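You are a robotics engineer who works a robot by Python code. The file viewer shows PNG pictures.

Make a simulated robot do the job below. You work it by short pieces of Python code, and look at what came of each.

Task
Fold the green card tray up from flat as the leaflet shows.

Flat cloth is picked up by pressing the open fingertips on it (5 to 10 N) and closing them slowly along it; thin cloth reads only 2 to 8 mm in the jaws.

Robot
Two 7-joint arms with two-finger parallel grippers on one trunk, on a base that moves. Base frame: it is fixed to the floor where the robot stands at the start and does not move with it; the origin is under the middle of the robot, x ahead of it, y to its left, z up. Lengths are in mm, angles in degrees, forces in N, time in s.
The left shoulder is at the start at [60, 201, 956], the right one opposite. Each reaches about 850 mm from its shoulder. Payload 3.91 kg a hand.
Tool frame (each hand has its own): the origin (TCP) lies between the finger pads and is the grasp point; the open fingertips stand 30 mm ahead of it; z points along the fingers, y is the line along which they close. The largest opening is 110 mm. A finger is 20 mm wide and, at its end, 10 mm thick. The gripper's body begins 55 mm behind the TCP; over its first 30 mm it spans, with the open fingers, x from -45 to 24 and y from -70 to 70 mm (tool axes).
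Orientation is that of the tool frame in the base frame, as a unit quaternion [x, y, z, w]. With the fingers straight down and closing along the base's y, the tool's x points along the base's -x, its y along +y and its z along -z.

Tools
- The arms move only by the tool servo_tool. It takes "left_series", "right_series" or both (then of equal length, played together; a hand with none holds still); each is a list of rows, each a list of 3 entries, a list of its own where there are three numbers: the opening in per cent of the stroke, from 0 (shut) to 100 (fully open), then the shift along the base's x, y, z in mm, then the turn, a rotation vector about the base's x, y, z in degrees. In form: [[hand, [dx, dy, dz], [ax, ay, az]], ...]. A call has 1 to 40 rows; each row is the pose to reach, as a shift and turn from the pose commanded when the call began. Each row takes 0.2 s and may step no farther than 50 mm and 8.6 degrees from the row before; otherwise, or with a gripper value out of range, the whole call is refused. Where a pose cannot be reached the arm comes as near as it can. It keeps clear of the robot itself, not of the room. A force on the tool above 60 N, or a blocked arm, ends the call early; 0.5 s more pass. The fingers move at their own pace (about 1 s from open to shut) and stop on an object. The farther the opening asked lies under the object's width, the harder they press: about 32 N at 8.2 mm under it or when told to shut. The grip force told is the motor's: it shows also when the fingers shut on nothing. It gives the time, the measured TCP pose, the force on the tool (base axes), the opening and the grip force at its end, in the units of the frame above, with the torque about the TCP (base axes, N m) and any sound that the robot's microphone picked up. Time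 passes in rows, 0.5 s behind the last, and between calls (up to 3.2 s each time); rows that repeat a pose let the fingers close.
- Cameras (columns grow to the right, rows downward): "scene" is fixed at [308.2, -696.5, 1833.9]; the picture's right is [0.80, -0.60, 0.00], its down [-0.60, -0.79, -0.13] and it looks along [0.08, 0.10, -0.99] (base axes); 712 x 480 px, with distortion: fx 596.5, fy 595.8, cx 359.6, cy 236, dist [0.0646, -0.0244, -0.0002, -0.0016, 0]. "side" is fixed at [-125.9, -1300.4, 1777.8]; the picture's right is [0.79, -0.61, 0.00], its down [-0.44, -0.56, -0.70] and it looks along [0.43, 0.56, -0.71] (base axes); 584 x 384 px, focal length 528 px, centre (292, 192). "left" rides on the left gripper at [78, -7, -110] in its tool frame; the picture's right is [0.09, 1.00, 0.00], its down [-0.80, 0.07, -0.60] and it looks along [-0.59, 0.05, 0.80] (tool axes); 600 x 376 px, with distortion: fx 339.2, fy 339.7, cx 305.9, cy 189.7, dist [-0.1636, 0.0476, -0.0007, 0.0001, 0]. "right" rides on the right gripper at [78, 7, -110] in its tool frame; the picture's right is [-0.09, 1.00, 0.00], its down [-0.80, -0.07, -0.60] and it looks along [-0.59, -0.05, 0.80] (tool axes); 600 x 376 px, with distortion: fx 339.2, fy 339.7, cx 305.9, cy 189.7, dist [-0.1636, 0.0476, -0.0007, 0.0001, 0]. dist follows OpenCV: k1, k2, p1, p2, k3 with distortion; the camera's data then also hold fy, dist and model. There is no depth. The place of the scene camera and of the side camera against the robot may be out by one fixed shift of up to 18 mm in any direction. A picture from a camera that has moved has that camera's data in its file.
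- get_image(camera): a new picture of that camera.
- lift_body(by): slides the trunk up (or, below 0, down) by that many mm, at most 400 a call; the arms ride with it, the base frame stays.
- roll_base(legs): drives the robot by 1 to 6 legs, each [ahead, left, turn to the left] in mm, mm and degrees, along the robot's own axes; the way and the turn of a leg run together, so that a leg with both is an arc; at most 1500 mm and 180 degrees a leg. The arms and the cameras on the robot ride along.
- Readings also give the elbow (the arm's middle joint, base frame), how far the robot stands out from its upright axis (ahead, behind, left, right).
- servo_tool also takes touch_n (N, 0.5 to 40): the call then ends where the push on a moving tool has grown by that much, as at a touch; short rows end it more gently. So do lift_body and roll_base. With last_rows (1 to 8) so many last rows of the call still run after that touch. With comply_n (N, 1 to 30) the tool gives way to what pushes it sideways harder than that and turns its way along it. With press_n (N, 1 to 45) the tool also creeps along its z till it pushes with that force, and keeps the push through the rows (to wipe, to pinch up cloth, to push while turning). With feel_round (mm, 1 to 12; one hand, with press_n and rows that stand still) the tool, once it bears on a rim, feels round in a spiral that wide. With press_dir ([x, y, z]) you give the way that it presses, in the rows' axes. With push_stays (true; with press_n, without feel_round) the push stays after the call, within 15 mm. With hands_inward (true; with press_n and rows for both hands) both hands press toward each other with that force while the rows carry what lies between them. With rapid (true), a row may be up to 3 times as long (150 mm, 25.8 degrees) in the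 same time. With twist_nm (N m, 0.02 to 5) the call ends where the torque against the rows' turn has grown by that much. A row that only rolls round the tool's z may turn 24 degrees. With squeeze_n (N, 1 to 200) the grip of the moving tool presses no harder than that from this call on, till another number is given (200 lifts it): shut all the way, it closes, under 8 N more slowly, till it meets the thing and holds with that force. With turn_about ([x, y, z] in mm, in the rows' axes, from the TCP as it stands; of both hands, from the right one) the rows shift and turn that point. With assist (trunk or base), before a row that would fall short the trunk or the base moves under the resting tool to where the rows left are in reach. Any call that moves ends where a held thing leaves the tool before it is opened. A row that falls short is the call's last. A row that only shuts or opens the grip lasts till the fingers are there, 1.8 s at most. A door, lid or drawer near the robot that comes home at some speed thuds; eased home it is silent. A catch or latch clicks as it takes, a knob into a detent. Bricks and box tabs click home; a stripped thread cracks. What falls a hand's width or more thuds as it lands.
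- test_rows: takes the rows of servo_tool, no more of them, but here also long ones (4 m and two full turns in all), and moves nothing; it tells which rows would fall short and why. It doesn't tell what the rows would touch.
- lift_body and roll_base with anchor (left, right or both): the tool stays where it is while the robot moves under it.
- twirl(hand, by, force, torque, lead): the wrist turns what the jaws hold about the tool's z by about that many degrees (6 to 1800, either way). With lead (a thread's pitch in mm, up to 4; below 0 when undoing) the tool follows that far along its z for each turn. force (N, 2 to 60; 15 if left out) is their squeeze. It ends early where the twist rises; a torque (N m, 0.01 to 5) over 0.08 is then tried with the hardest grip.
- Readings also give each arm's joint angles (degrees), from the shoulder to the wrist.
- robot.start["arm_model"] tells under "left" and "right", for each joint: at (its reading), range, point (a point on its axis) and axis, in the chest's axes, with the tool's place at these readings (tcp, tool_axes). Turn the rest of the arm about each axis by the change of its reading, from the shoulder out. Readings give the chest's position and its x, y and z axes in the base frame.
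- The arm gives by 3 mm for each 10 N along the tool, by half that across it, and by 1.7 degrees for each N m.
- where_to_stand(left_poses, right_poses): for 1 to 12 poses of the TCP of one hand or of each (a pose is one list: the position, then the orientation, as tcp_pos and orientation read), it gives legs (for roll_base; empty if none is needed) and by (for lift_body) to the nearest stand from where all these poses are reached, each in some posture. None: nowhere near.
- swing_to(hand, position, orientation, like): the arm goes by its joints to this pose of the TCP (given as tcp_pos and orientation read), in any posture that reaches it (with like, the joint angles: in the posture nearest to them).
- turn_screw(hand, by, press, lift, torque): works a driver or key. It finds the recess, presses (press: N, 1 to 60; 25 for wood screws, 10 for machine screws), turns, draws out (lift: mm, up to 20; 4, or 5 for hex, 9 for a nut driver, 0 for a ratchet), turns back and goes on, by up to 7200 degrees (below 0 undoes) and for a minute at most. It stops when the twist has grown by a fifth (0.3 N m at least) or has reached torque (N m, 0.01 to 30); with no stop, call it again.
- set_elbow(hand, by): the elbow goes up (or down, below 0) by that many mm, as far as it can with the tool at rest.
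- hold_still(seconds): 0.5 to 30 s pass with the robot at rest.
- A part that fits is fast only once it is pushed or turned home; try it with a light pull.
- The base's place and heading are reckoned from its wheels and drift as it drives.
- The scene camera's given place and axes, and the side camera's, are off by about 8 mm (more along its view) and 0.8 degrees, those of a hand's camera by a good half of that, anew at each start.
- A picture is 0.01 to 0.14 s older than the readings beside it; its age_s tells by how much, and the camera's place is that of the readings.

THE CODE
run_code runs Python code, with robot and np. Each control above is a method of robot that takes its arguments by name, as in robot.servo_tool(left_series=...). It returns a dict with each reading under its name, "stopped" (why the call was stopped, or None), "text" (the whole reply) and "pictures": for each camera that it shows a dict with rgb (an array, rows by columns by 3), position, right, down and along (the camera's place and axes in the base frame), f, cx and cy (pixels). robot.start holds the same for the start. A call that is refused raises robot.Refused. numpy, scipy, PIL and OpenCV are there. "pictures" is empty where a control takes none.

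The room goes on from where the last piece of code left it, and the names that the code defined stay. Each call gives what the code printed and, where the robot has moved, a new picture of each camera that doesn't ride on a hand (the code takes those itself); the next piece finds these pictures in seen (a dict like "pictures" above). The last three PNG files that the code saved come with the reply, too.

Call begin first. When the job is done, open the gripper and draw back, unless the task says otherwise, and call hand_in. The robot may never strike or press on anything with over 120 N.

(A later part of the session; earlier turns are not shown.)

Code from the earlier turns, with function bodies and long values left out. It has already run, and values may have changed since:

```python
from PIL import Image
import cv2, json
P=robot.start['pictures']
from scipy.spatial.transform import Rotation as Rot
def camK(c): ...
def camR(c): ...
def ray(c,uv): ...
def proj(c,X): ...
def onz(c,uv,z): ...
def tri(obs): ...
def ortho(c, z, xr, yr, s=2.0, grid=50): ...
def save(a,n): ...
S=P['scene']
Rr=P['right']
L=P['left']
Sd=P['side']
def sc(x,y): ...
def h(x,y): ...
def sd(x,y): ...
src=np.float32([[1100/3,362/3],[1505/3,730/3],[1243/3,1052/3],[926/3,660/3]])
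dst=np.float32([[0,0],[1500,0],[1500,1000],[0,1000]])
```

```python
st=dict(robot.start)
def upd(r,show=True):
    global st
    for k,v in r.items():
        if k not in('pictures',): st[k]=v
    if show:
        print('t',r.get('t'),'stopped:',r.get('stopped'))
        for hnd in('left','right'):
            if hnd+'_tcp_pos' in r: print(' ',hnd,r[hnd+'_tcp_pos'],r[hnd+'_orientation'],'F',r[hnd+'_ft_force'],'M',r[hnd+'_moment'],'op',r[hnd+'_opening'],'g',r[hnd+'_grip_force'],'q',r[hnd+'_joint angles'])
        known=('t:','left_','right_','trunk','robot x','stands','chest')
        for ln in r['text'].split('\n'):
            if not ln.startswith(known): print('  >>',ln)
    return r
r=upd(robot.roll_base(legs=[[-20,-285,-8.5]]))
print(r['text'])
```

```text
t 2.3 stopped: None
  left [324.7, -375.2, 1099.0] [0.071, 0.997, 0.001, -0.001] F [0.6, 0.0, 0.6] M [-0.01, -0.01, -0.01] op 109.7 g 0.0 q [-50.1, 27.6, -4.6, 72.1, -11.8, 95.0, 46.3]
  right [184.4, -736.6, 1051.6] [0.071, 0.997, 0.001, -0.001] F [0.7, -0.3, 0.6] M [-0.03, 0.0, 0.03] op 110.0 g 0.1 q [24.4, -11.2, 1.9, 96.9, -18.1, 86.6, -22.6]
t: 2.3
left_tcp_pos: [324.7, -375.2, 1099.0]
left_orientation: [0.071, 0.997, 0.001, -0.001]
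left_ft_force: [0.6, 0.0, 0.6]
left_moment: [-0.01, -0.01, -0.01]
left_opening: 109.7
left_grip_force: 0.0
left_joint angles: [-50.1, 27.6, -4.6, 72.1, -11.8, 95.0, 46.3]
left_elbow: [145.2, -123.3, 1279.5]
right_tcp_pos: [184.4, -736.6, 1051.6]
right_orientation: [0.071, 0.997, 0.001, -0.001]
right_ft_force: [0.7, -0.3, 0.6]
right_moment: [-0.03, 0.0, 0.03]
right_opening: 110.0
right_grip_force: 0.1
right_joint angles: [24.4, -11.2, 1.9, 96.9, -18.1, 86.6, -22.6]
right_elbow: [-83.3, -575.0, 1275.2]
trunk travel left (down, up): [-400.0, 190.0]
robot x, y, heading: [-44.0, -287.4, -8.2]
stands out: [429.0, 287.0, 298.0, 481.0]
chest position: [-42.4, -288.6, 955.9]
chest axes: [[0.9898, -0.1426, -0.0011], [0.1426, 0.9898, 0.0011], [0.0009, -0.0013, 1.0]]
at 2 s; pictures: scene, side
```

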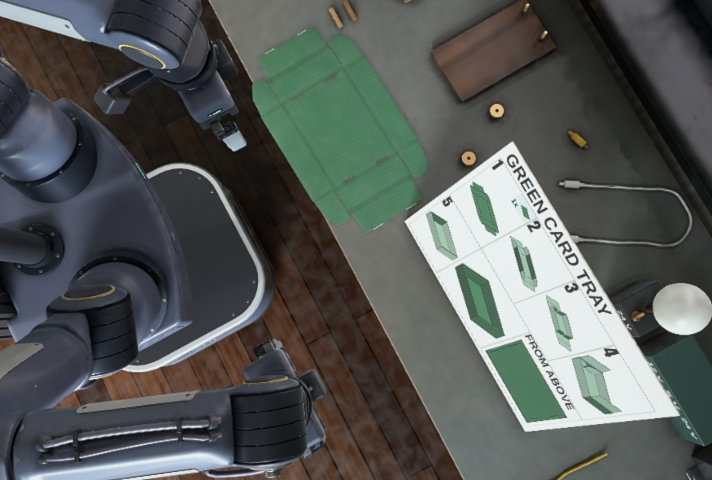

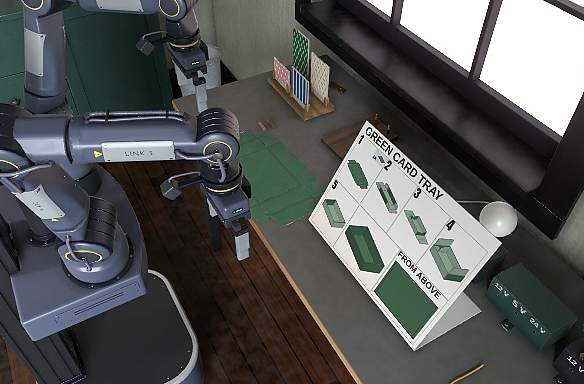

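```python
def pose(hd): return np.array(st[hd+'_tcp_pos'],float), Rot.from_quat(st[hd+'_orientation'])
def Rz(a): return Rot.from_euler('z',a,degrees=True)
def Ry(a): return Rot.from_euler('y',a,degrees=True)
def Rx(a): return Rot.from_euler('x',a,degrees=True)
DOWN=Rot.from_quat([0,1,0,0])
grip={'left':100,'right':100}
def interp(p0,R0,wps,vmax,wmax,g0):
    out=[];p,R=p0,R0;g=g0
    for w in wps:
        p1=np.array(w[0],float);R1=w[1] if w[1] is not None else R
        g1=w[2] if len(w)>2 and w[2] is not None else g
        rv=(R1*R.inv()).as_rotvec()
        n=max(1,int(np.ceil(max(np.linalg.norm(p1-p)/vmax,np.degrees(np.linalg.norm(rv))/wmax)-1e-6)))
        for i in range(1,n+1):
            s=i/n; out.append((p+(p1-p)*s,Rot.from_rotvec(rv*s)*R,g1))
        p,R,g=p1,R1,g1
    return out
def torows(seq,p0,R0):
    return [[float(g),[float(x) for x in (p-p0)],[float(x) for x in (R*R0.inv()).as_rotvec(degrees=True)]] for p,R,g in seq]
cmd={'left':None,'right':None}
def go(left=None,right=None,v=30,w=7,test=False,show=True,hold=0,usecmd=False,**kw):
    seqs={};base={}
    for hd,wp in(('left',left),('right',right)):
        if wp is None: continue
        base[hd]=cmd[hd] if (usecmd and cmd[hd] is not None) else pose(hd)
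        seqs[hd]=interp(*base[hd],wp,v,w,grip[hd])
    n=max(len(s) for s in seqs.values())+hold
    for hd in seqs: seqs[hd]+= [seqs[hd][-1]]*(n-len(seqs[hd]))
    if test:
        idx=np.unique(np.linspace(0,n-1,min(n,40)).round().astype(int))
        r=robot.test_rows(**{hd+'_series':torows([s[i] for i in idx],*base[hd]) for hd,s in seqs.items()}); print(r['text']); return r
    for i in range(0,n,40):
        a={hd+'_series':torows(s[i:i+40],*base[hd]) for hd,s in seqs.items()}
        r=robot.servo_tool(**a,**kw)
        last=(i+40>=n) or r.get('stopped')
        upd(r,show and last)
        for hd,s in seqs.items():
            e=s[i:i+40][-1]; base[hd]=(e[0],e[1]); grip[hd]=e[2]; cmd[hd]=None if r.get('stopped') else base[hd]
        if r.get('stopped'): break
    return r
def pic(cam,name=None,s=2):
    r=robot.get_image(camera=cam); c=r['pictures'][cam]
    if name: Image.fromarray(c['rgb']).resize((c['rgb'].shape[1]*s,c['rgb'].shape[0]*s),Image.LANCZOS).save(name)
    return c
Rl=Rz(-8)*Ry(-28)*DOWN
print(Rl.apply([0,0,1]))
go(right=[([270,-800,1060],Rl)],test=True)
go(right=[([270,-800,1060],Rl)])
c=pic('right','a.png')
cl=pic('left','b.png')
```

```text
[ 0.5 -0.1 -0.9]
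every row is in reach
t 3.8 stopped: None
  left [324.9, -374.7, 1099.0] [0.071, 0.997, 0.001, -0.001] F [0.2, 0.3, -0.3] M [-0.03, -0.04, -0.01] op 109.7 g 0.1 q [-50.1, 27.5, -4.6, 72.1, -11.8, 95.0, 46.3]
  right [270.7, -798.2, 1061.6] [0.067, 0.968, -0.018, 0.241] F [0.4, 0.1, 0.3] M [0.01, -0.03, 0.02] op 110.0 g 0.0 q [24.1, -7.7, -7.2, 93.3, -2.0, 60.3, -36.4]
  >> right joints allow a turn about the tool's z of: [210.0, -140.0]
at 4 s; pictures: scene, side, a.png, b.png
```

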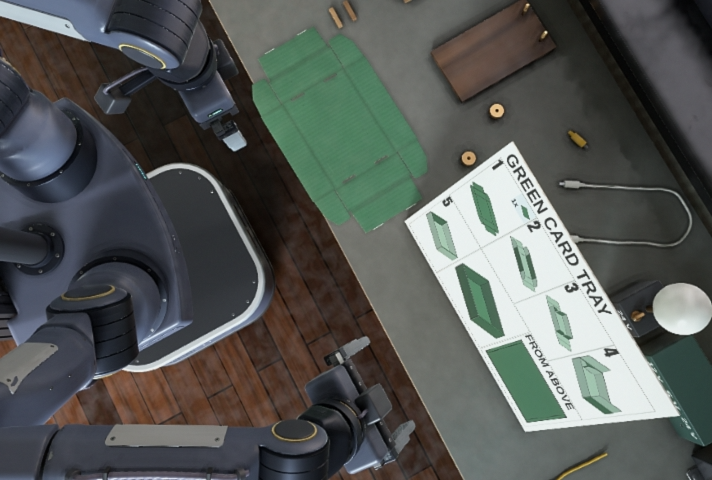

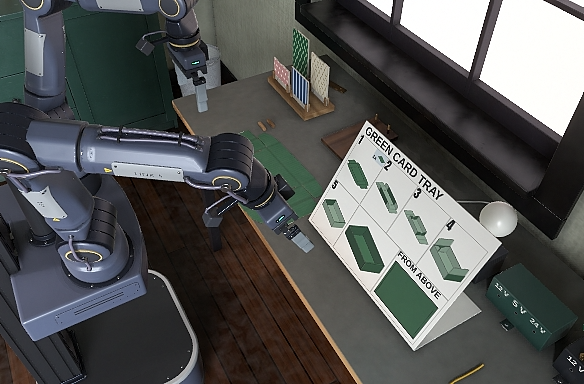

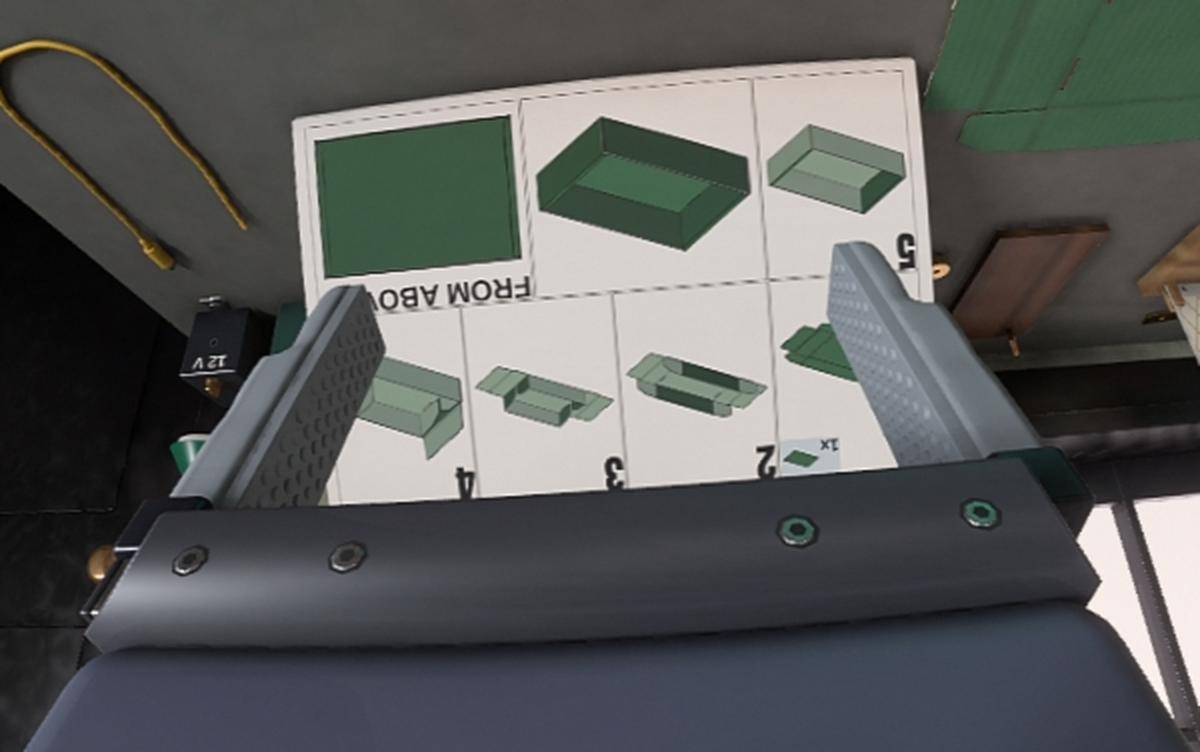

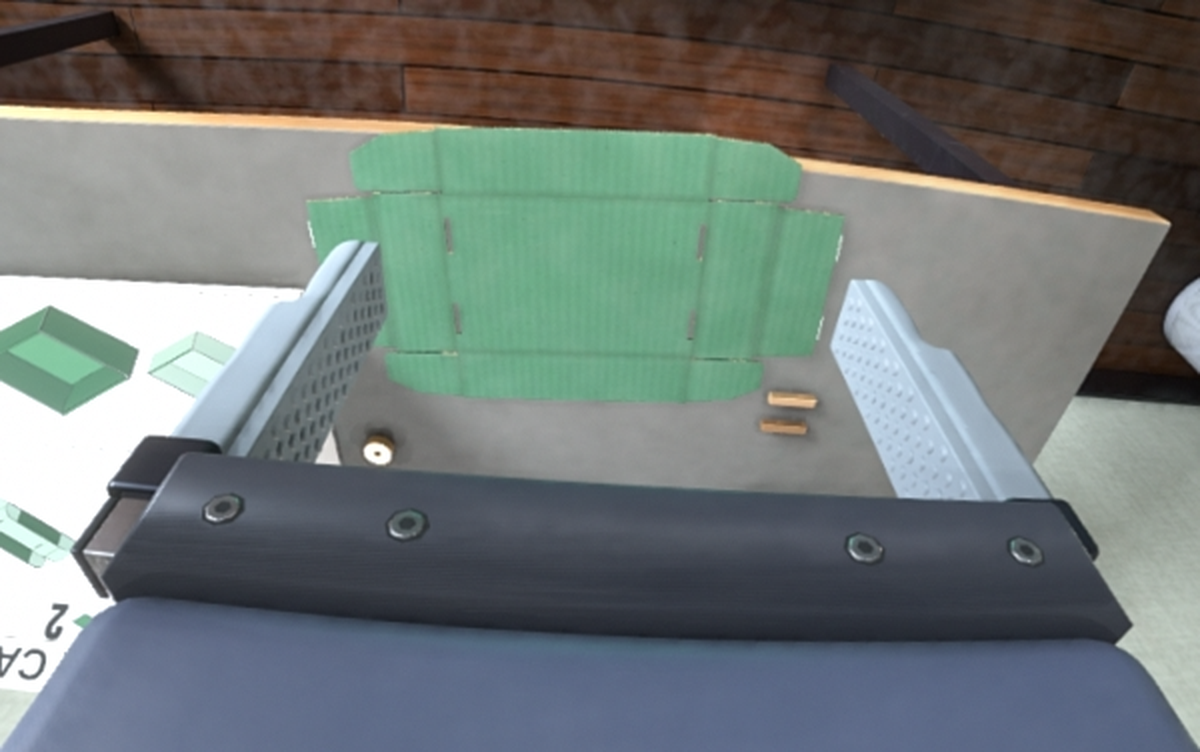

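```python
views={'left':[],'right':[]}
def grab(hd,name=None):
    r=robot.get_image(camera=hd); c=dict(r['pictures'][hd]); upd(r,False)
    c['tp'],c['tR']=pose(hd); c['hd']=hd
    if name: Image.fromarray(c['rgb']).resize((1200,752),Image.LANCZOS).save(name)
    return c
r=robot.get_image(camera='left'); print(r['text'])
go(right=[([230,-720,1060],Rz(-8)*DOWN)],show=False)
for i,(p,R) in enumerate([([440,-410,930],Rz(-6)*DOWN),([470,-360,880],Rz(-66)*DOWN),([440,-330,850],Rz(-6)*DOWN)]):
    go(left=[(p,R)],hold=2)
    views['left'].append(grab('left','v%d.png'%i))
```

```text
taken
t 8.2 stopped: None
  left [438.9, -406.3, 929.7] [0.054, 0.999, 0.001, 0.001] F [0.1, 1.2, -1.2] M [-0.01, 0.01, 0.0] op 109.7 g 0.1 q [-38.3, 47.2, -6.8, 71.1, -12.3, 73.4, 39.8]
  right [227.8, -721.5, 1059.7] [0.073, 0.997, 0.0, 0.003] F [0.0, 0.2, 0.5] M [-0.01, -0.03, 0.0] op 110.0 g 0.0 q [20.2, -6.1, 4.7, 92.3, -18.7, 87.9, -15.7]
  >> left joints allow a turn about the tool's z of: [230.0, -170.0]
t 10.5 stopped: None
  left [469.2, -362.3, 880.7] [0.543, 0.84, 0.0, -0.002] F [-0.1, -1.2, -0.2] M [-0.02, 0.0, -0.03] op 109.7 g 0.1 q [-24.2, 48.4, 5.0, 75.0, -23.1, 68.3, -19.0]
  right [227.8, -721.4, 1059.7] [0.073, 0.997, 0.0, 0.003] F [-0.4, -0.3, -0.8] M [-0.01, 0.0, 0.0] op 110.0 g 0.0 q [20.2, -6.1, 4.6, 92.4, -18.7, 87.9, -15.8]
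  >> left joints allow a turn about the tool's z of: [170.0, -240.0]
t 12.8 stopped: None
  left [440.6, -330.3, 850.7] [0.053, 0.999, 0.001, 0.001] F [0.1, 0.1, -0.3] M [0.0, -0.01, -0.01] op 109.7 g 0.0 q [-31.5, 44.3, -9.7, 88.1, -13.9, 57.0, 34.6]
  right [227.8, -721.4, 1059.7] [0.073, 0.997, 0.0, 0.003] F [-0.7, 0.5, -0.5] M [-0.03, -0.02, 0.01] op 110.0 g 0.0 q [20.2, -6.1, 4.7, 92.3, -18.7, 87.9, -15.8]
  >> left joints allow a turn about the tool's z of: [230.0, -190.0]
at 13 s; pictures: scene, side, v0.png, v1.png, v2.png
```

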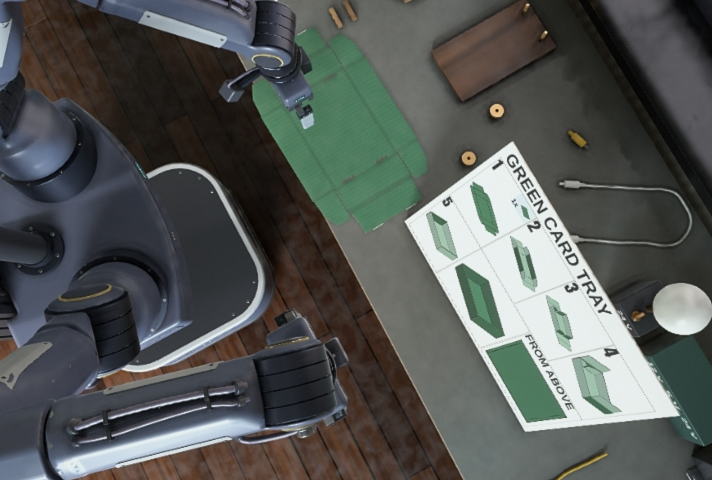

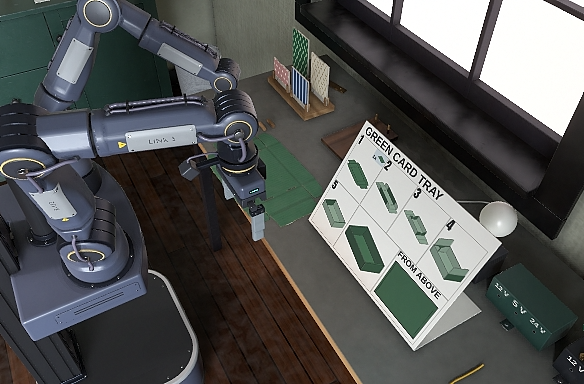

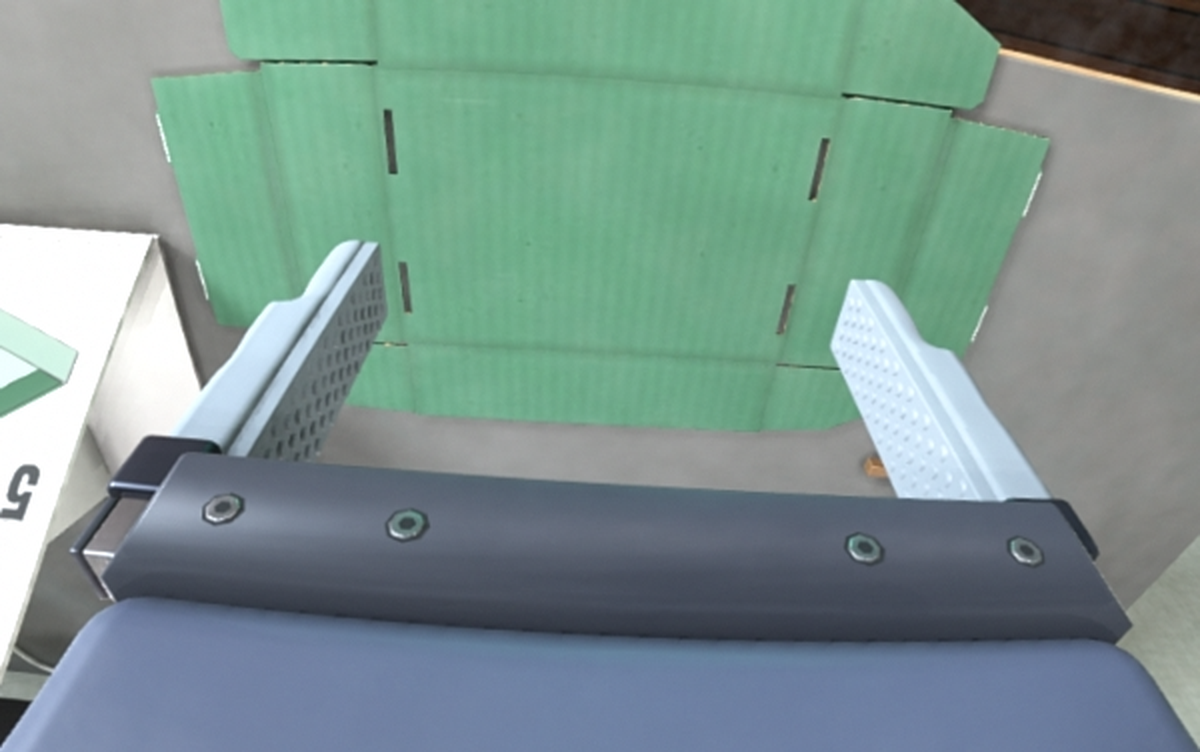

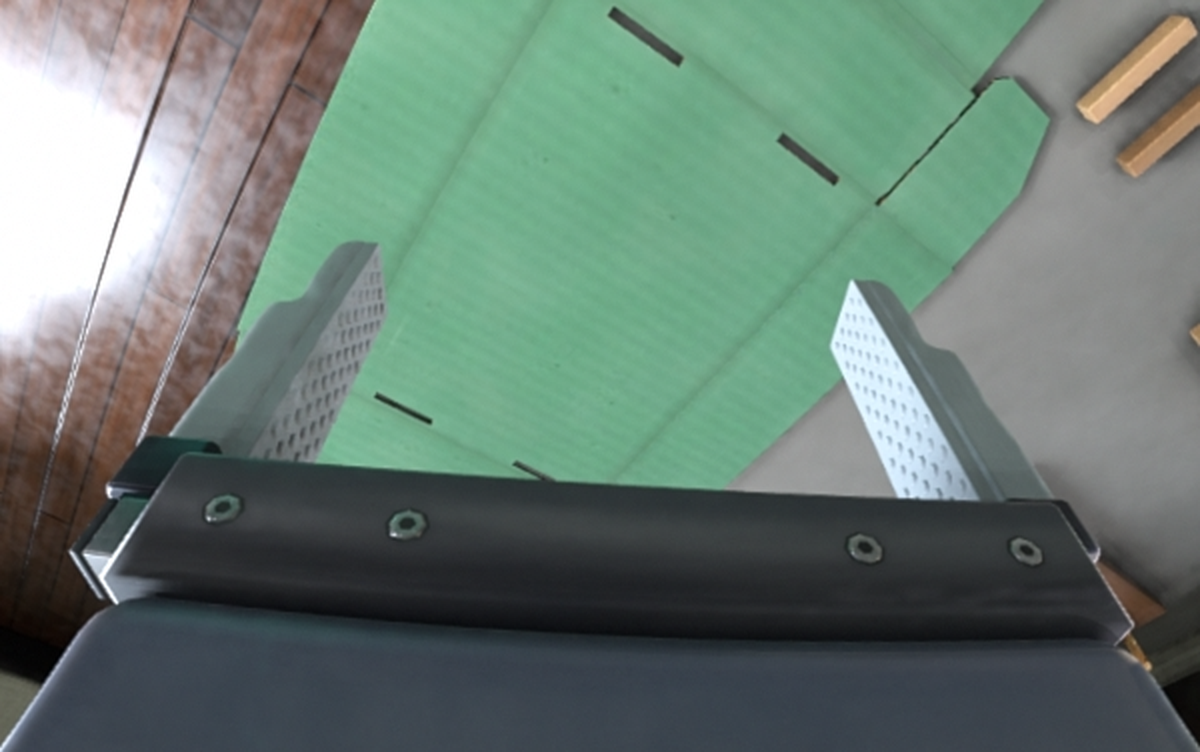

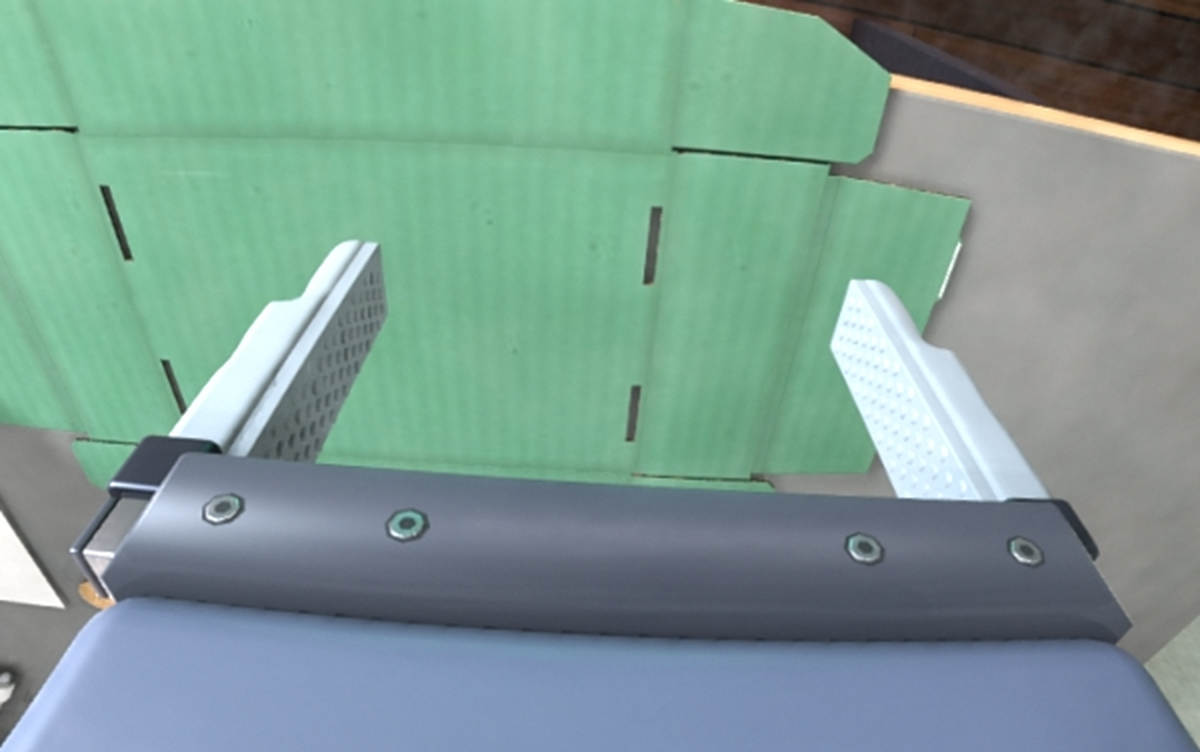

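```python
for i,(p,R) in enumerate([([460,-450,900],Rz(40)*DOWN),([490,-280,900],Rz(-96)*DOWN)]):
    go(left=[(p,R)],hold=2,show=False)
    views['left'].append(grab('left','v%d.png'%i))
go(left=[([490,-170,830],Rz(-96)*DOWN,0)],hold=4)
go(left=[([490,-170,797],Rz(-96)*DOWN,0)],hold=2)
r=go(left=[([490,-170,770],None)],v=1.0,touch_n=2)
r=upd(robot.hold_still(seconds=0.6))
views['left'].append(grab('left','v2.png'))
```

```text
t 22.1 stopped: None
  left [491.4, -170.9, 832.4] [0.745, 0.668, 0.0, 0.0] F [0.1, -0.3, 0.0] M [0.0, -0.01, 0.01] op 0.0 g 24.6 q [-0.1, 37.9, 6.4, 90.6, -28.8, 57.3, -65.8]
  right [227.6, -721.3, 1060.6] [0.072, 0.997, 0.001, 0.003] F [-0.2, -1.0, 0.2] M [0.03, -0.01, 0.0] op 110.0 g 0.0 q [20.2, -6.1, 4.7, 92.4, -18.7, 87.9, -15.8]
  >> left joints allow a turn about the tool's z of: [120.0, -300.0]
t 23.1 stopped: None
  left [490.3, -168.5, 794.0] [0.741, 0.671, -0.001, -0.001] F [-0.2, 0.0, 0.3] M [-0.01, 0.0, 0.05] op 0.0 g 25.2 q [0.7, 41.5, 5.1, 92.1, -30.3, 52.0, -64.3]
  right [227.5, -721.3, 1060.7] [0.072, 0.997, 0.001, 0.003] F [0.4, 0.6, 0.0] M [-0.04, -0.02, 0.0] op 110.0 g 0.0 q [20.2, -6.1, 4.6, 92.4, -18.7, 87.9, -15.8]
  >> left joints allow a turn about the tool's z of: [120.0, -300.0]
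t 24.9 stopped: stopped in row 7 (left hand): the force on the tool changed by as much as was asked; the commanded pose now lies on the row's line, as far along as the tool got
  left [489.7, -168.5, 790.6] [0.741, 0.671, -0.001, -0.001] F [0.2, 0.8, 0.0] M [0.02, 0.04, -0.02] op 0.0 g 24.4 q [0.8, 42.0, 5.0, 92.0, -30.4, 51.5, -64.2]
  right [227.6, -721.3, 1060.6] [0.072, 0.997, 0.001, 0.003] F [-0.5, 0.5, 0.7] M [0.01, 0.02, 0.04] op 110.0 g 0.0 q [20.2, -6.1, 4.7, 92.4, -18.7, 87.9, -15.8]
  >> left joints allow a turn about the tool's z of: [120.0, -300.0]
  >> stopped in row 7 (left hand): the force on the tool changed by as much as was asked; the commanded pose now lies on the row's line, as far along as the tool got
t 25.5 stopped: None
  left [489.3, -168.8, 790.3] [0.741, 0.671, -0.001, -0.001] F [1.5, 1.0, 1.7] M [0.03, -0.03, 0.03] op 0.0 g 24.5 q [0.7, 42.0, 4.9, 92.2, -30.5, 51.4, -64.1]
  right [227.6, -721.3, 1060.7] [0.072, 0.997, 0.001, 0.003] F [-1.3, 0.0, -0.5] M [-0.02, 0.02, 0.01] op 110.0 g 0.1 q [20.2, -6.1, 4.7, 92.4, -18.7, 87.9, -15.8]
at 26 s; pictures: scene, side, v0.png, v1.png, v2.png
```

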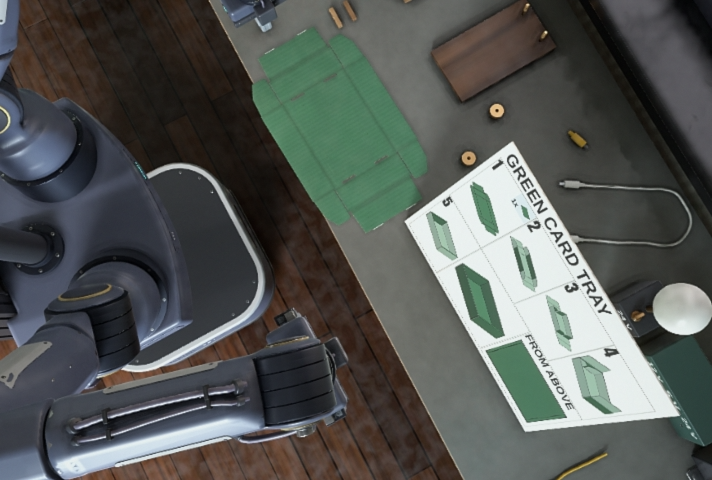

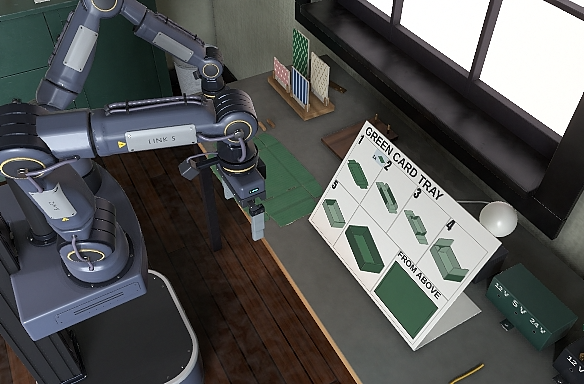

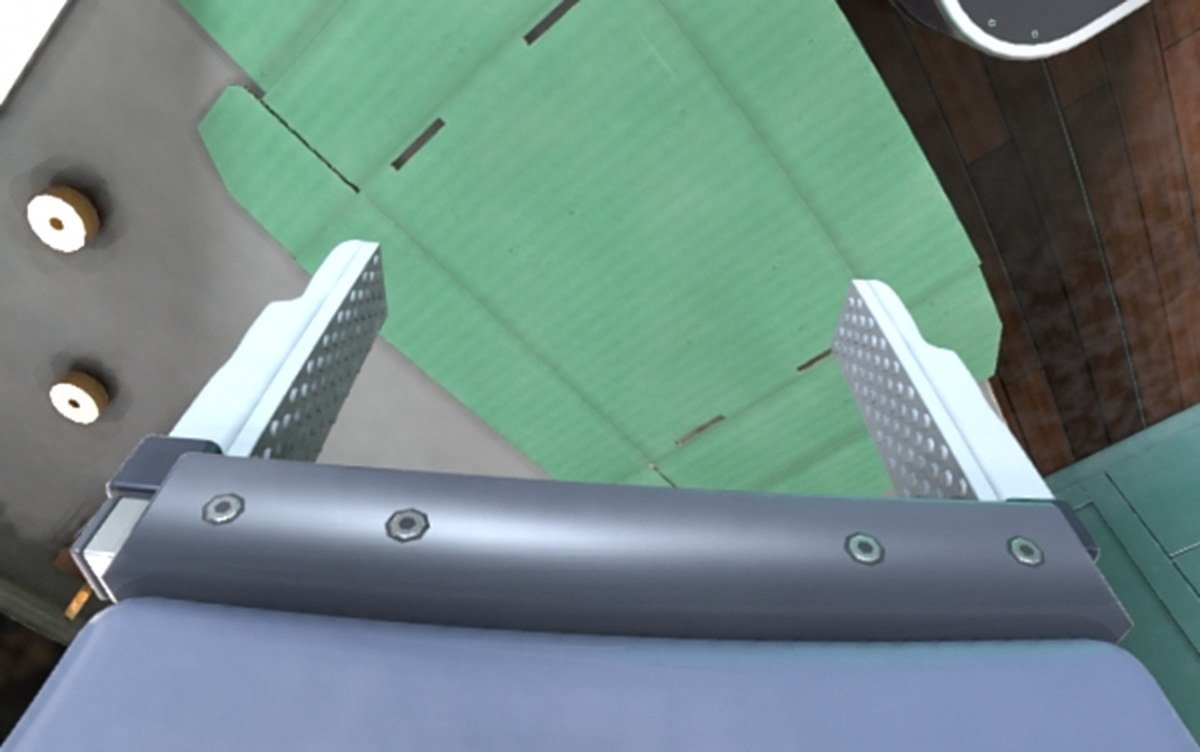

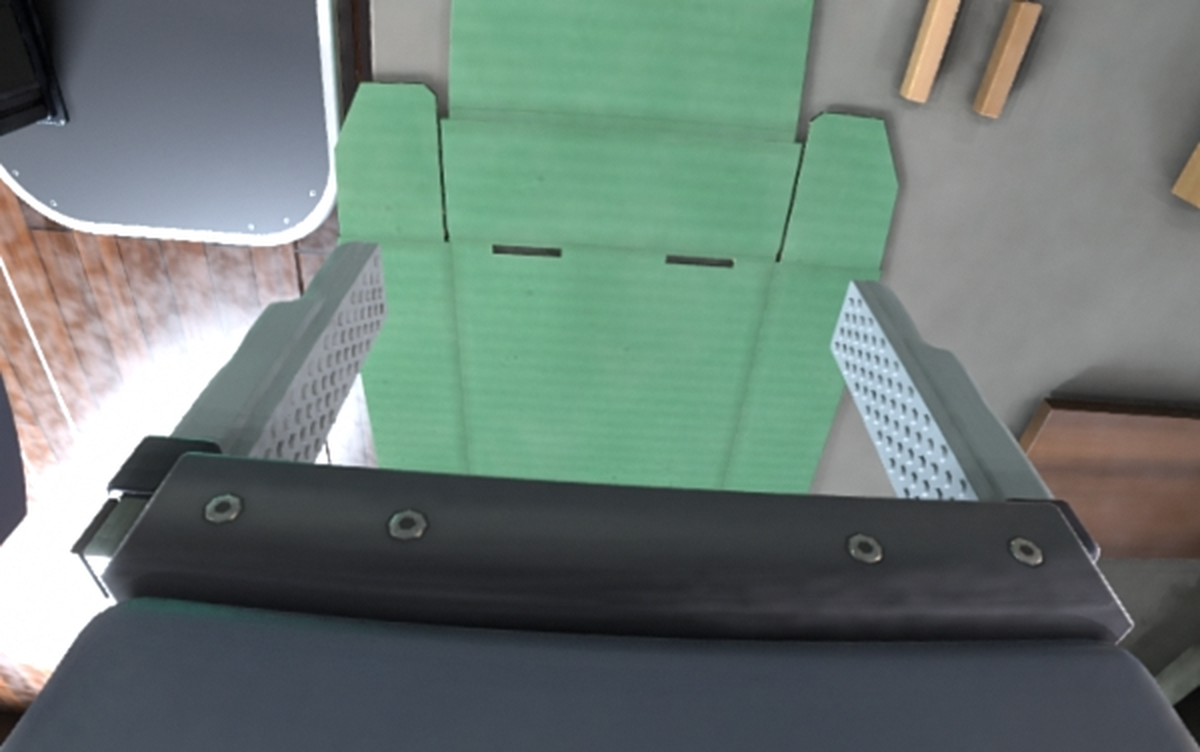

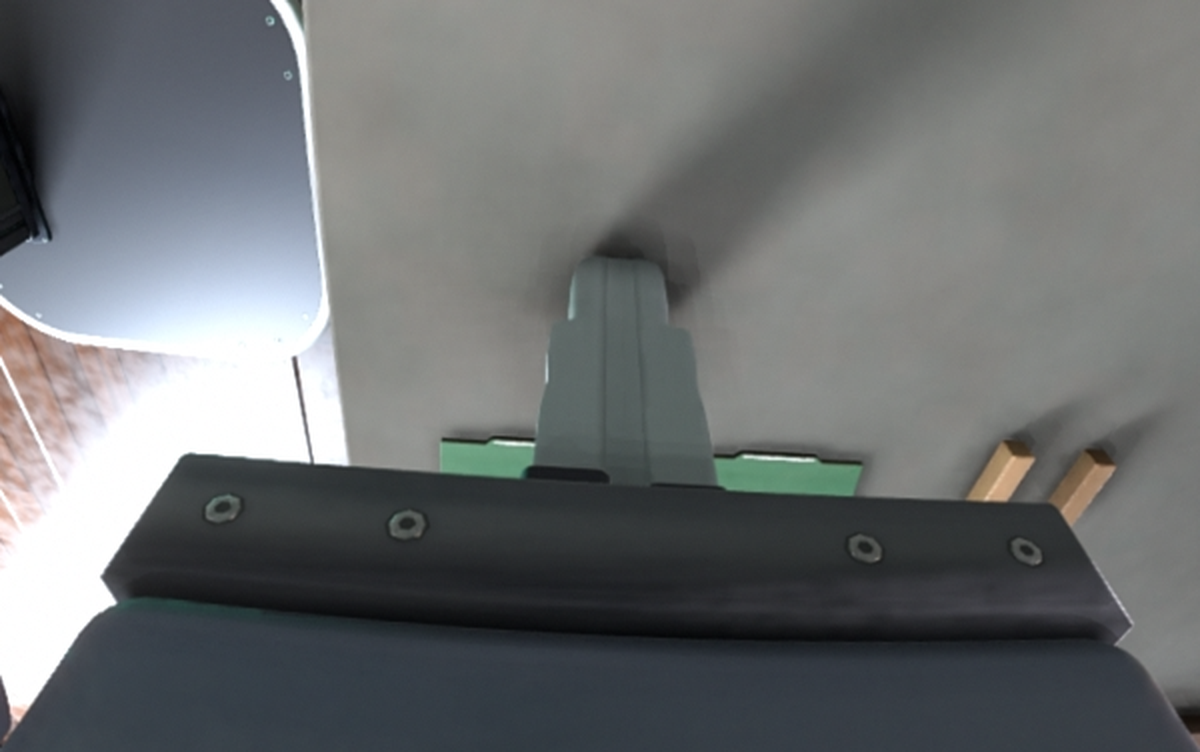

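```python
def rel(hd,d,n=None,v=1.0,rot=(0,0,0),g=None,hold=0,show=True,**kw):
    d=np.array(d,float);rot=np.array(rot,float)
    if g is not None: grip[hd]=g
    n=n or max(1,int(np.ceil(max(np.linalg.norm(d)/v,np.linalg.norm(rot)/7))))
    rows=[[float(grip[hd]),list(map(float,d*i/n)),list(map(float,rot*i/n))] for i in range(1,n+1)]
    rows+=[rows[-1]]*hold
    r=upd(robot.servo_tool(**{hd+'_series':rows},**kw),False)
    if cmd[hd] is not None and not r['stopped'] and 'press_n' not in kw: cmd[hd]=(cmd[hd][0]+d,Rot.from_rotvec(rot,degrees=True)*cmd[hd][1])
    else: cmd[hd]=None
    if show: brief(r,hd)
    return r
def brief(r,hd):
    ex=[ln for ln in r['text'].split('\n') if not ln.startswith(('t:','left_','right_','trunk','robot x','stands','chest','left joints','right joints'))]
    print(hd,'t',r['t'],r[hd+'_tcp_pos'],'F',r[hd+'_ft_force'],'M',r[hd+'_moment'],'op',r[hd+'_opening'],'|',' / '.join(ex)[:200])
rel('left',[0,0,-15],touch_n=4)
brief(upd(robot.hold_still(seconds=1),False),'left')
for i in range(3):
    rel('left',[0,0,-1],hold=4)
for i in range(5):
    rel('left',[0,0,1],hold=4)
```

```text
left t 26.8 [488.9, -170.2, 790.6] F [0.2, 0.5, 1.3] M [0.0, 0.04, -0.01] op 0.0 | stopped in row 4 (left hand): the force on the tool changed by as much as was asked; the commanded pose now lies on the row's line, as far along as the tool got
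left t 27.8 [489.3, -170.2, 789.7] F [-0.3, 1.2, 0.8] M [0.02, -0.04, -0.01] op 0.0 | 
left t 28.8 [489.3, -170.2, 789.7] F [-0.4, -0.4, 2.2] M [-0.04, -0.01, 0.01] op 0.0 | 
left t 29.9 [489.3, -170.2, 789.7] F [-1.3, 0.9, 6.7] M [0.01, -0.02, 0.0] op 0.0 | 
left t 31.0 [489.3, -170.2, 789.7] F [-0.8, 0.3, 7.2] M [-0.02, 0.02, 0.01] op 0.0 | 
left t 32.1 [489.4, -170.2, 789.7] F [-2.1, 0.5, 4.9] M [0.02, 0.03, -0.01] op 0.0 | 
left t 33.2 [489.4, -170.2, 789.7] F [-2.5, 1.2, 5.1] M [0.01, 0.01, 0.03] op 0.0 | 
left t 34.3 [490.0, -170.5, 791.0] F [-0.4, -0.6, 1.0] M [0.03, -0.02, -0.01] op 0.0 | 
left t 35.4 [489.9, -168.9, 792.5] F [-0.2, -0.4, 0.3] M [0.0, 0.01, 0.04] op 0.0 | 
left t 36.5 [489.9, -168.9, 792.5] F [0.6, 0.1, -0.3] M [-0.01, 0.01, 0.01] op 0.0 |
at 37 s; pictures: scene, side
```

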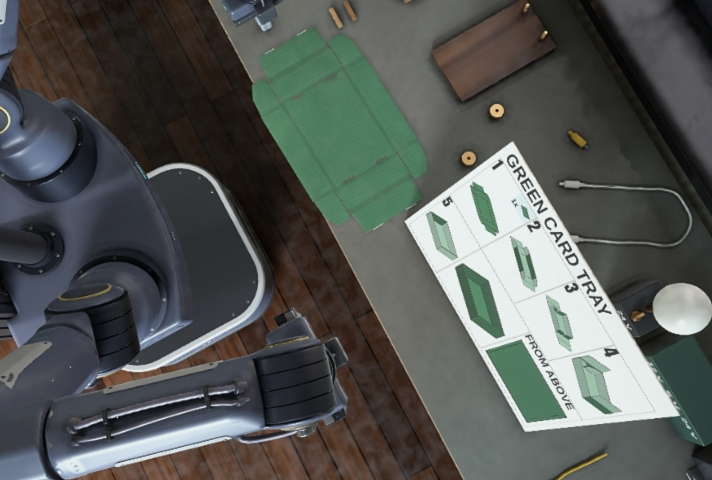

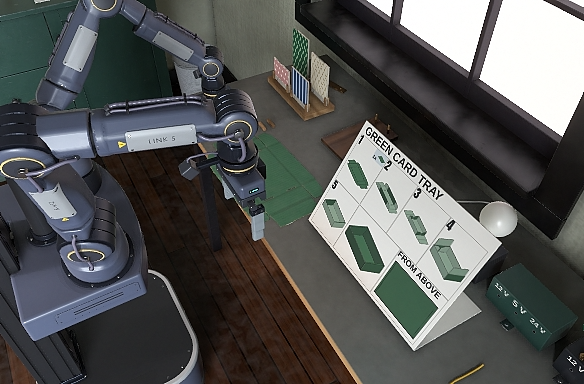

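```python
views['left'].pop()
go(left=[([490,-170,900],None),([400,-60,1000],Rz(-50)*DOWN,100)],show=False)
for i,(p,R) in enumerate([([440,-430,930],Rz(-6)*DOWN),([450,-470,880],Rz(45)*DOWN),([440,-380,860],Rz(-6)*DOWN),([470,-480,920],Rz(80)*DOWN),([450,-380,900],Rz(-50)*DOWN)]):
    wp=[(p,R)] if i else [([300,-520,1030],R),(p,R)]
    go(right=wp,hold=2,show=False)
    views['right'].append(grab('right'))
    print(st['right_tcp_pos'],st['right_joint angles'])
m=np.vstack([np.hstack([views['right'][0]['rgb'],views['right'][1]['rgb']]),np.hstack([views['right'][2]['rgb'],views['right'][3]['rgb']]),np.hstack([views['right'][4]['rgb']]*2)])
save(m,'a.png')
```

```text
[438.1, -431.8, 928.7] [-8.6, 37.4, 21.7, 83.0, -32.2, 74.4, 37.2]
[451.4, -466.5, 879.9] [3.4, 42.3, 30.5, 84.9, -40.6, 71.0, -13.3]
[439.5, -381.8, 860.6] [-12.8, 45.8, 19.8, 85.5, -35.5, 66.0, 45.4]
[472.2, -479.9, 921.6] [5.4, 43.9, 37.2, 75.6, -43.3, 81.4, -50.5]
[448.3, -378.6, 899.5] [-18.8, 43.5, 12.7, 80.2, -28.1, 70.2, 83.7]
at 55 s; pictures: scene, side, a.png
```

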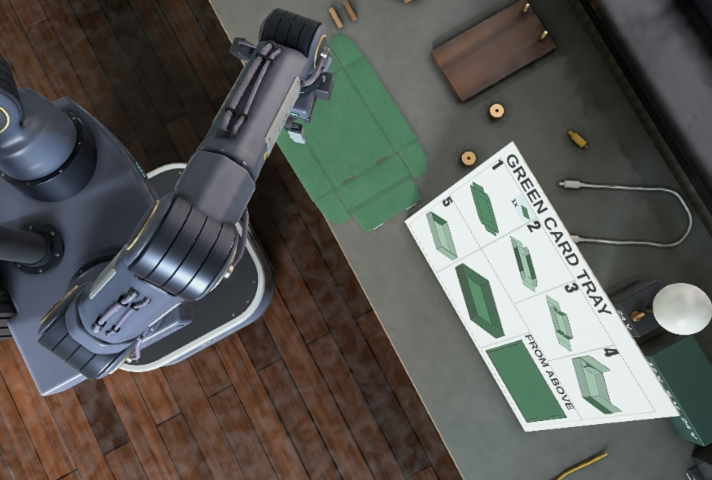

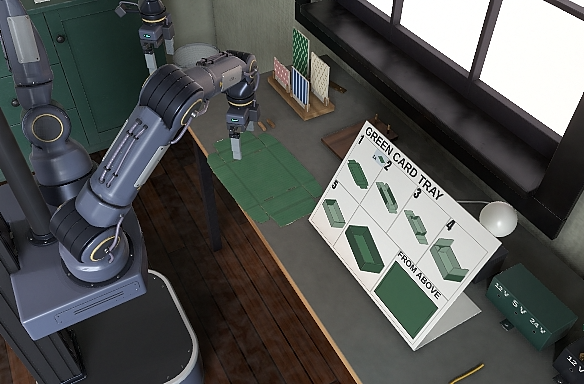

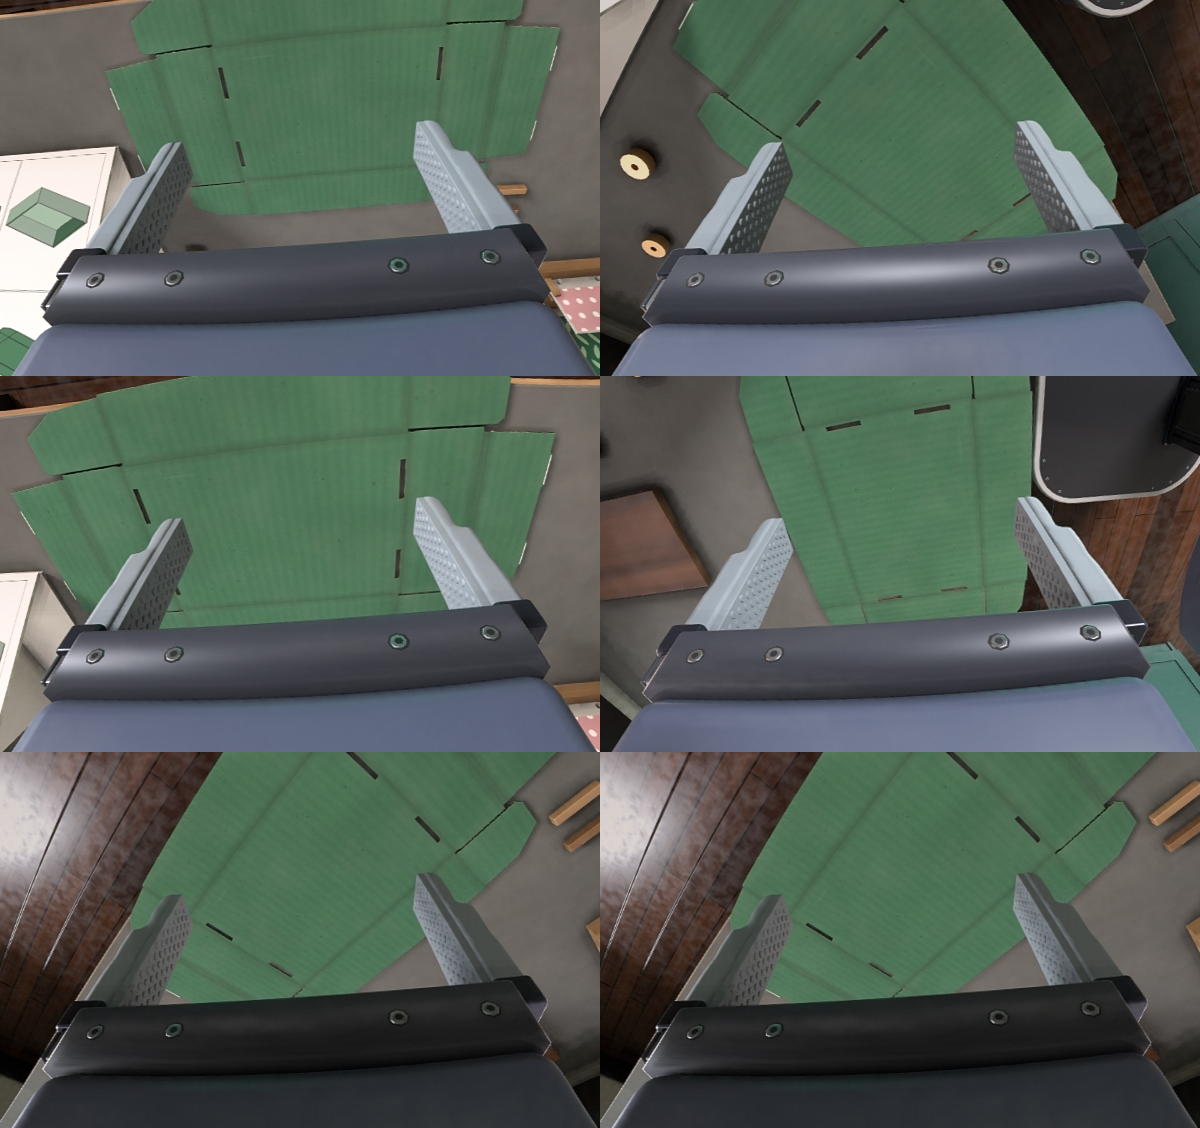

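```python
from scipy.optimize import least_squares
def refine(c,uv):
    im=c['rgb'].astype(float); g=(im[...,1]-0.5*(im[...,0]+im[...,2]))
    x,y=uv; x0,y0=int(max(0,x-28)),int(max(0,y-28)); sub=g[y0:int(y+29),x0:int(x+29)]
    bg=np.median(sub); m=(sub<bg*0.62).astype(np.uint8)
    n,lab,stt,cen=cv2.connectedComponentsWithStats(m)
    k=1+np.argmin(np.linalg.norm(cen[1:]-[x-x0,y-y0],axis=1))
    w=cv2.dilate((lab==k).astype(np.uint8),np.ones((3,3)))*np.clip(bg-sub,0,None)
    Y,X=np.mgrid[:sub.shape[0],:sub.shape[1]]
    return np.array([(w*X).sum()/w.sum()+x0,(w*Y).sum()/w.sum()+y0])
# 0 RN,1 RF,2 LN,3 LF
ob={('left',0):{0:(390.5,142),1:(405,287),2:(819.5,169.5),3:(786,309.5)},('left',1):{2:(646,37),3:(808,159),0:(403,408)},('left',2):{0:(116,222),2:(652,245),3:(633,413)},
('left',3):{1:(418,144),3:(700,430)},('left',4):{2:(527,251),3:(700,262)}}
ob={k:{j:(u/2,v/2) for j,(u,v) in d.items()} for k,d in ob.items()}
ob.update({('right',0):{0:(223,83),1:(240,153),2:(440,63)},('right',1):{0:(272,43),1:(208,113)},('right',2):{0:(142,130),2:(402,103),3:(397,187)},('right',3):{0:(332,33),1:(243,49),2:(354,213),3:(290,221)},('right',4):{3:(427,77),0:(219,179),1:(281,217)}})
obs=[]
for (hd,i),d in ob.items():
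    for j,uv in d.items():
        u2=refine(views[hd][i],uv); obs.append((hd,i,j,u2))
        if np.linalg.norm(u2-uv)>2: print('moved',hd,i,j,uv,u2)
def corr(c,x):
    c=dict(c); Rc=camR(c)
    c['position']=np.array(c['position'])+Rc.T@x[:3]
    R2=Rot.from_rotvec(x[3:6],degrees=True).as_matrix()@Rc
    c['right'],c['down'],c['along']=R2; return c
fing={'left':[((377,243),(10,-55,30)),((386,315),(-10,-55,30)),((853,281),(10,55,30)),((832,346),(-10,55,30))],
      'right':[((364,286),(10,-55,30)),((385,348),(-10,-55,30)),((834,243),(10,55,30)),((828,312),(-10,55,30))]}
for hd in fing:
    c=views[hd][0]
    for uv,X in fing[hd]: print(hd,h(*uv),proj(c,c['tp']+c['tR'].apply(X)))
def res(x,wf=0):
    r=[];X=np.c_[x[12:20].reshape(4,2),np.full(4,x[20])]
    for hd,i,j,uv in obs:
        c=corr(views[hd][i],x[:6] if hd=='left' else x[6:12]); r+=list(proj(c,X[j])[0]-uv)
    r+=list(x[:12]/np.array([3,3,3,.3,.3,.3]*2))
    if wf:
      for hd in fing:
        c=corr(views[hd][0],x[:6] if hd=='left' else x[6:12])
        for uv,Xf in fing[hd]: r+=list(wf*(proj(c,c['tp']+c['tR'].apply(Xf))[0]-h(*uv)))
    return np.array(r)
x0=np.r_[np.zeros(12),442,-505,512,-512,460,-322,530,-329,760]
for wf in (0,0.5):
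    s=least_squares(res,x0,args=(wf,)); print(np.round(s.x,2).tolist()); print(s.fun)
```

```text
left (188.25, 121.25) [[186.4 120.6]]
left (192.75, 157.25) [[190.8 158.1]]
left (426.25, 140.25) [[423.3 139.4]]
left (415.75, 172.75) [[412.3 174.6]]
right (181.75, 142.75) [[187.2 138.8]]
right (192.25, 173.75) [[198.4 174.1]]
right (416.75, 121.25) [[424.8 119.6]]
right (413.75, 155.75) [[420.5 157.3]]
[-1.2, -2.03, -1.28, 0.01, -0.01, -0.2, 1.36, -0.97, -1.66, -0.12, -0.3, -0.31, 438.64, -500.66, 509.13, -507.6, 455.83, -317.38, 526.18, -324.28, 757.07]
[-0.3 -0.3 -0.6  0.1  0.2  0.3 -0.2  0.  -0.6  0.3 -0.3  1.1 -0.4  1.  -0.4 -0.5 -0.4 -0.  -0.8 -0.1  2.1  0.3  2.2  0.2 -0.2 -1.6 -0.2 -1.1  0.4 -0.2 -0.2
  0.3  0.2  0.1 -0.3  0.4 -1.   0.2  0.2 -0.2 -0.7  0.2 -1.1  0.1  0.2 -0.2  0.  -0.9  0.1  0.5 -0.4  0.4  1.2 -0.2  1.2 -0.6  0.8 -0.1 -0.4 -0.7 -0.4  0.
 -0.  -0.7  0.5 -0.3 -0.6 -0.4 -1.  -1. ]
[-1.36, 0.3, -1.16, -0.21, -0.02, -0.27, 2.24, 0.11, -1.56, -0.12, -0.16, -0.31, 438.96, -499.91, 508.98, -507.01, 456.21, -317.81, 526.05, -324.78, 759.31]
[ 0.  -0.4 -0.5  0.1  0.2  0.2 -0.2 -0.1 -0.3 -0.2 -0.2  0.6 -0.3  1.  -0.9 -0.6 -0.8 -0.2 -1.2 -0.1  2.3  0.   2.4  0.3  0.1 -1.4 -0.  -0.8  0.6 -0.4 -0.1
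  0.1  0.4 -0.  -0.5  0.6 -1.2  0.3 -0.2 -0.1 -0.9  0.4 -1.3  0.3 -0.1  0.  -0.2 -0.8 -0.   0.6 -0.5  0.4  1.3 -0.4  1.3 -0.8  0.8 -0.1 -0.5  0.1 -0.4 -0.7
 -0.1 -0.9  0.7  0.  -0.5 -0.4 -0.5 -1.   0.8  0.5  0.6  1.1 -0.7 -0.2 -0.9  1.   0.4 -1.2  0.9  0.8  0.4 -0.6  0.1  0.8]
at 55 s; pictures: none, as the robot has not moved
```

```python
CAL={'left':s.x[:6].copy(),'right':s.x[6:12].copy()}
def cc(c): return corr(c,CAL[c['hd']])
_grab=grab
def grab(hd,name=None): return cc(_grab(hd,name))
for hd in views: views[hd]=[cc(c) for c in views[hd]]
Xs=s.x[12:20].reshape(4,2); C0=Xs.mean(0); du=(Xs[2]+Xs[3]-Xs[0]-Xs[1]); th0=np.degrees(np.arctan2(du[1],du[0]))-90
print(C0,th0,np.linalg.norm(du)/2)
ZT=758.5; ZC=760.0
# tray frame: X across (far +), Y along (left +), Z up from the table
T={'c':np.r_[C0,ZT],'th':th0}
def W(p,T_=None):
    T_=T_ or T; return T_['c']+Rz(T_['th']).apply(np.array(p,float))
def Wi(p,T_=None):
    T_=T_ or T; return Rz(-T_['th']).apply(np.array(p,float)-T_['c'])
def orthoT(c,z=1.5,xr=(-130,130),yr=(-215,215),s=3.5,grid=20):
    xs=np.arange(xr[1],xr[0],-1/s); ys=np.arange(yr[1],yr[0],-1/s)
    Y,X=np.meshgrid(ys,xs)
    uv=proj(c,W(np.stack([X.ravel(),Y.ravel(),np.full(X.size,z)],1))).astype(np.float32)
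    im=np.ascontiguousarray(cv2.remap(c['rgb'],uv[:,0].reshape(X.shape),uv[:,1].reshape(X.shape),cv2.INTER_CUBIC))
    if grid:
        for x in range(int(np.ceil(xr[0]/grid)*grid),int(xr[1]),grid):
            r=int(round((xr[1]-x)*s)); cv2.putText(im,str(x),(2,r+4),0,0.45,(255,255,0),1)
            for y in range(int(np.ceil(yr[0]/grid)*grid),int(yr[1]),grid):
                q=int(round((yr[1]-y)*s)); cv2.drawMarker(im,(q,r),(255,255,0),cv2.MARKER_CROSS,5,1)
        for y in range(int(np.ceil(yr[0]/grid)*grid),int(yr[1]),grid):
            q=int(round((yr[1]-y)*s)); cv2.putText(im,str(y),(q-18,14),0,0.45,(255,255,0),1)
    return im
save(orthoT(views['left'][0]),'a.png')
save(orthoT(views['left'][4],xr=(-125,125),yr=(60,210),s=5),'b.png')
save(orthoT(views['right'][2]),'c.png')
```

```text
[ 482.5 -412.4] -5.3827596834048705 182.9695478027257
at 55 s; pictures: a.png, b.png, c.png
```

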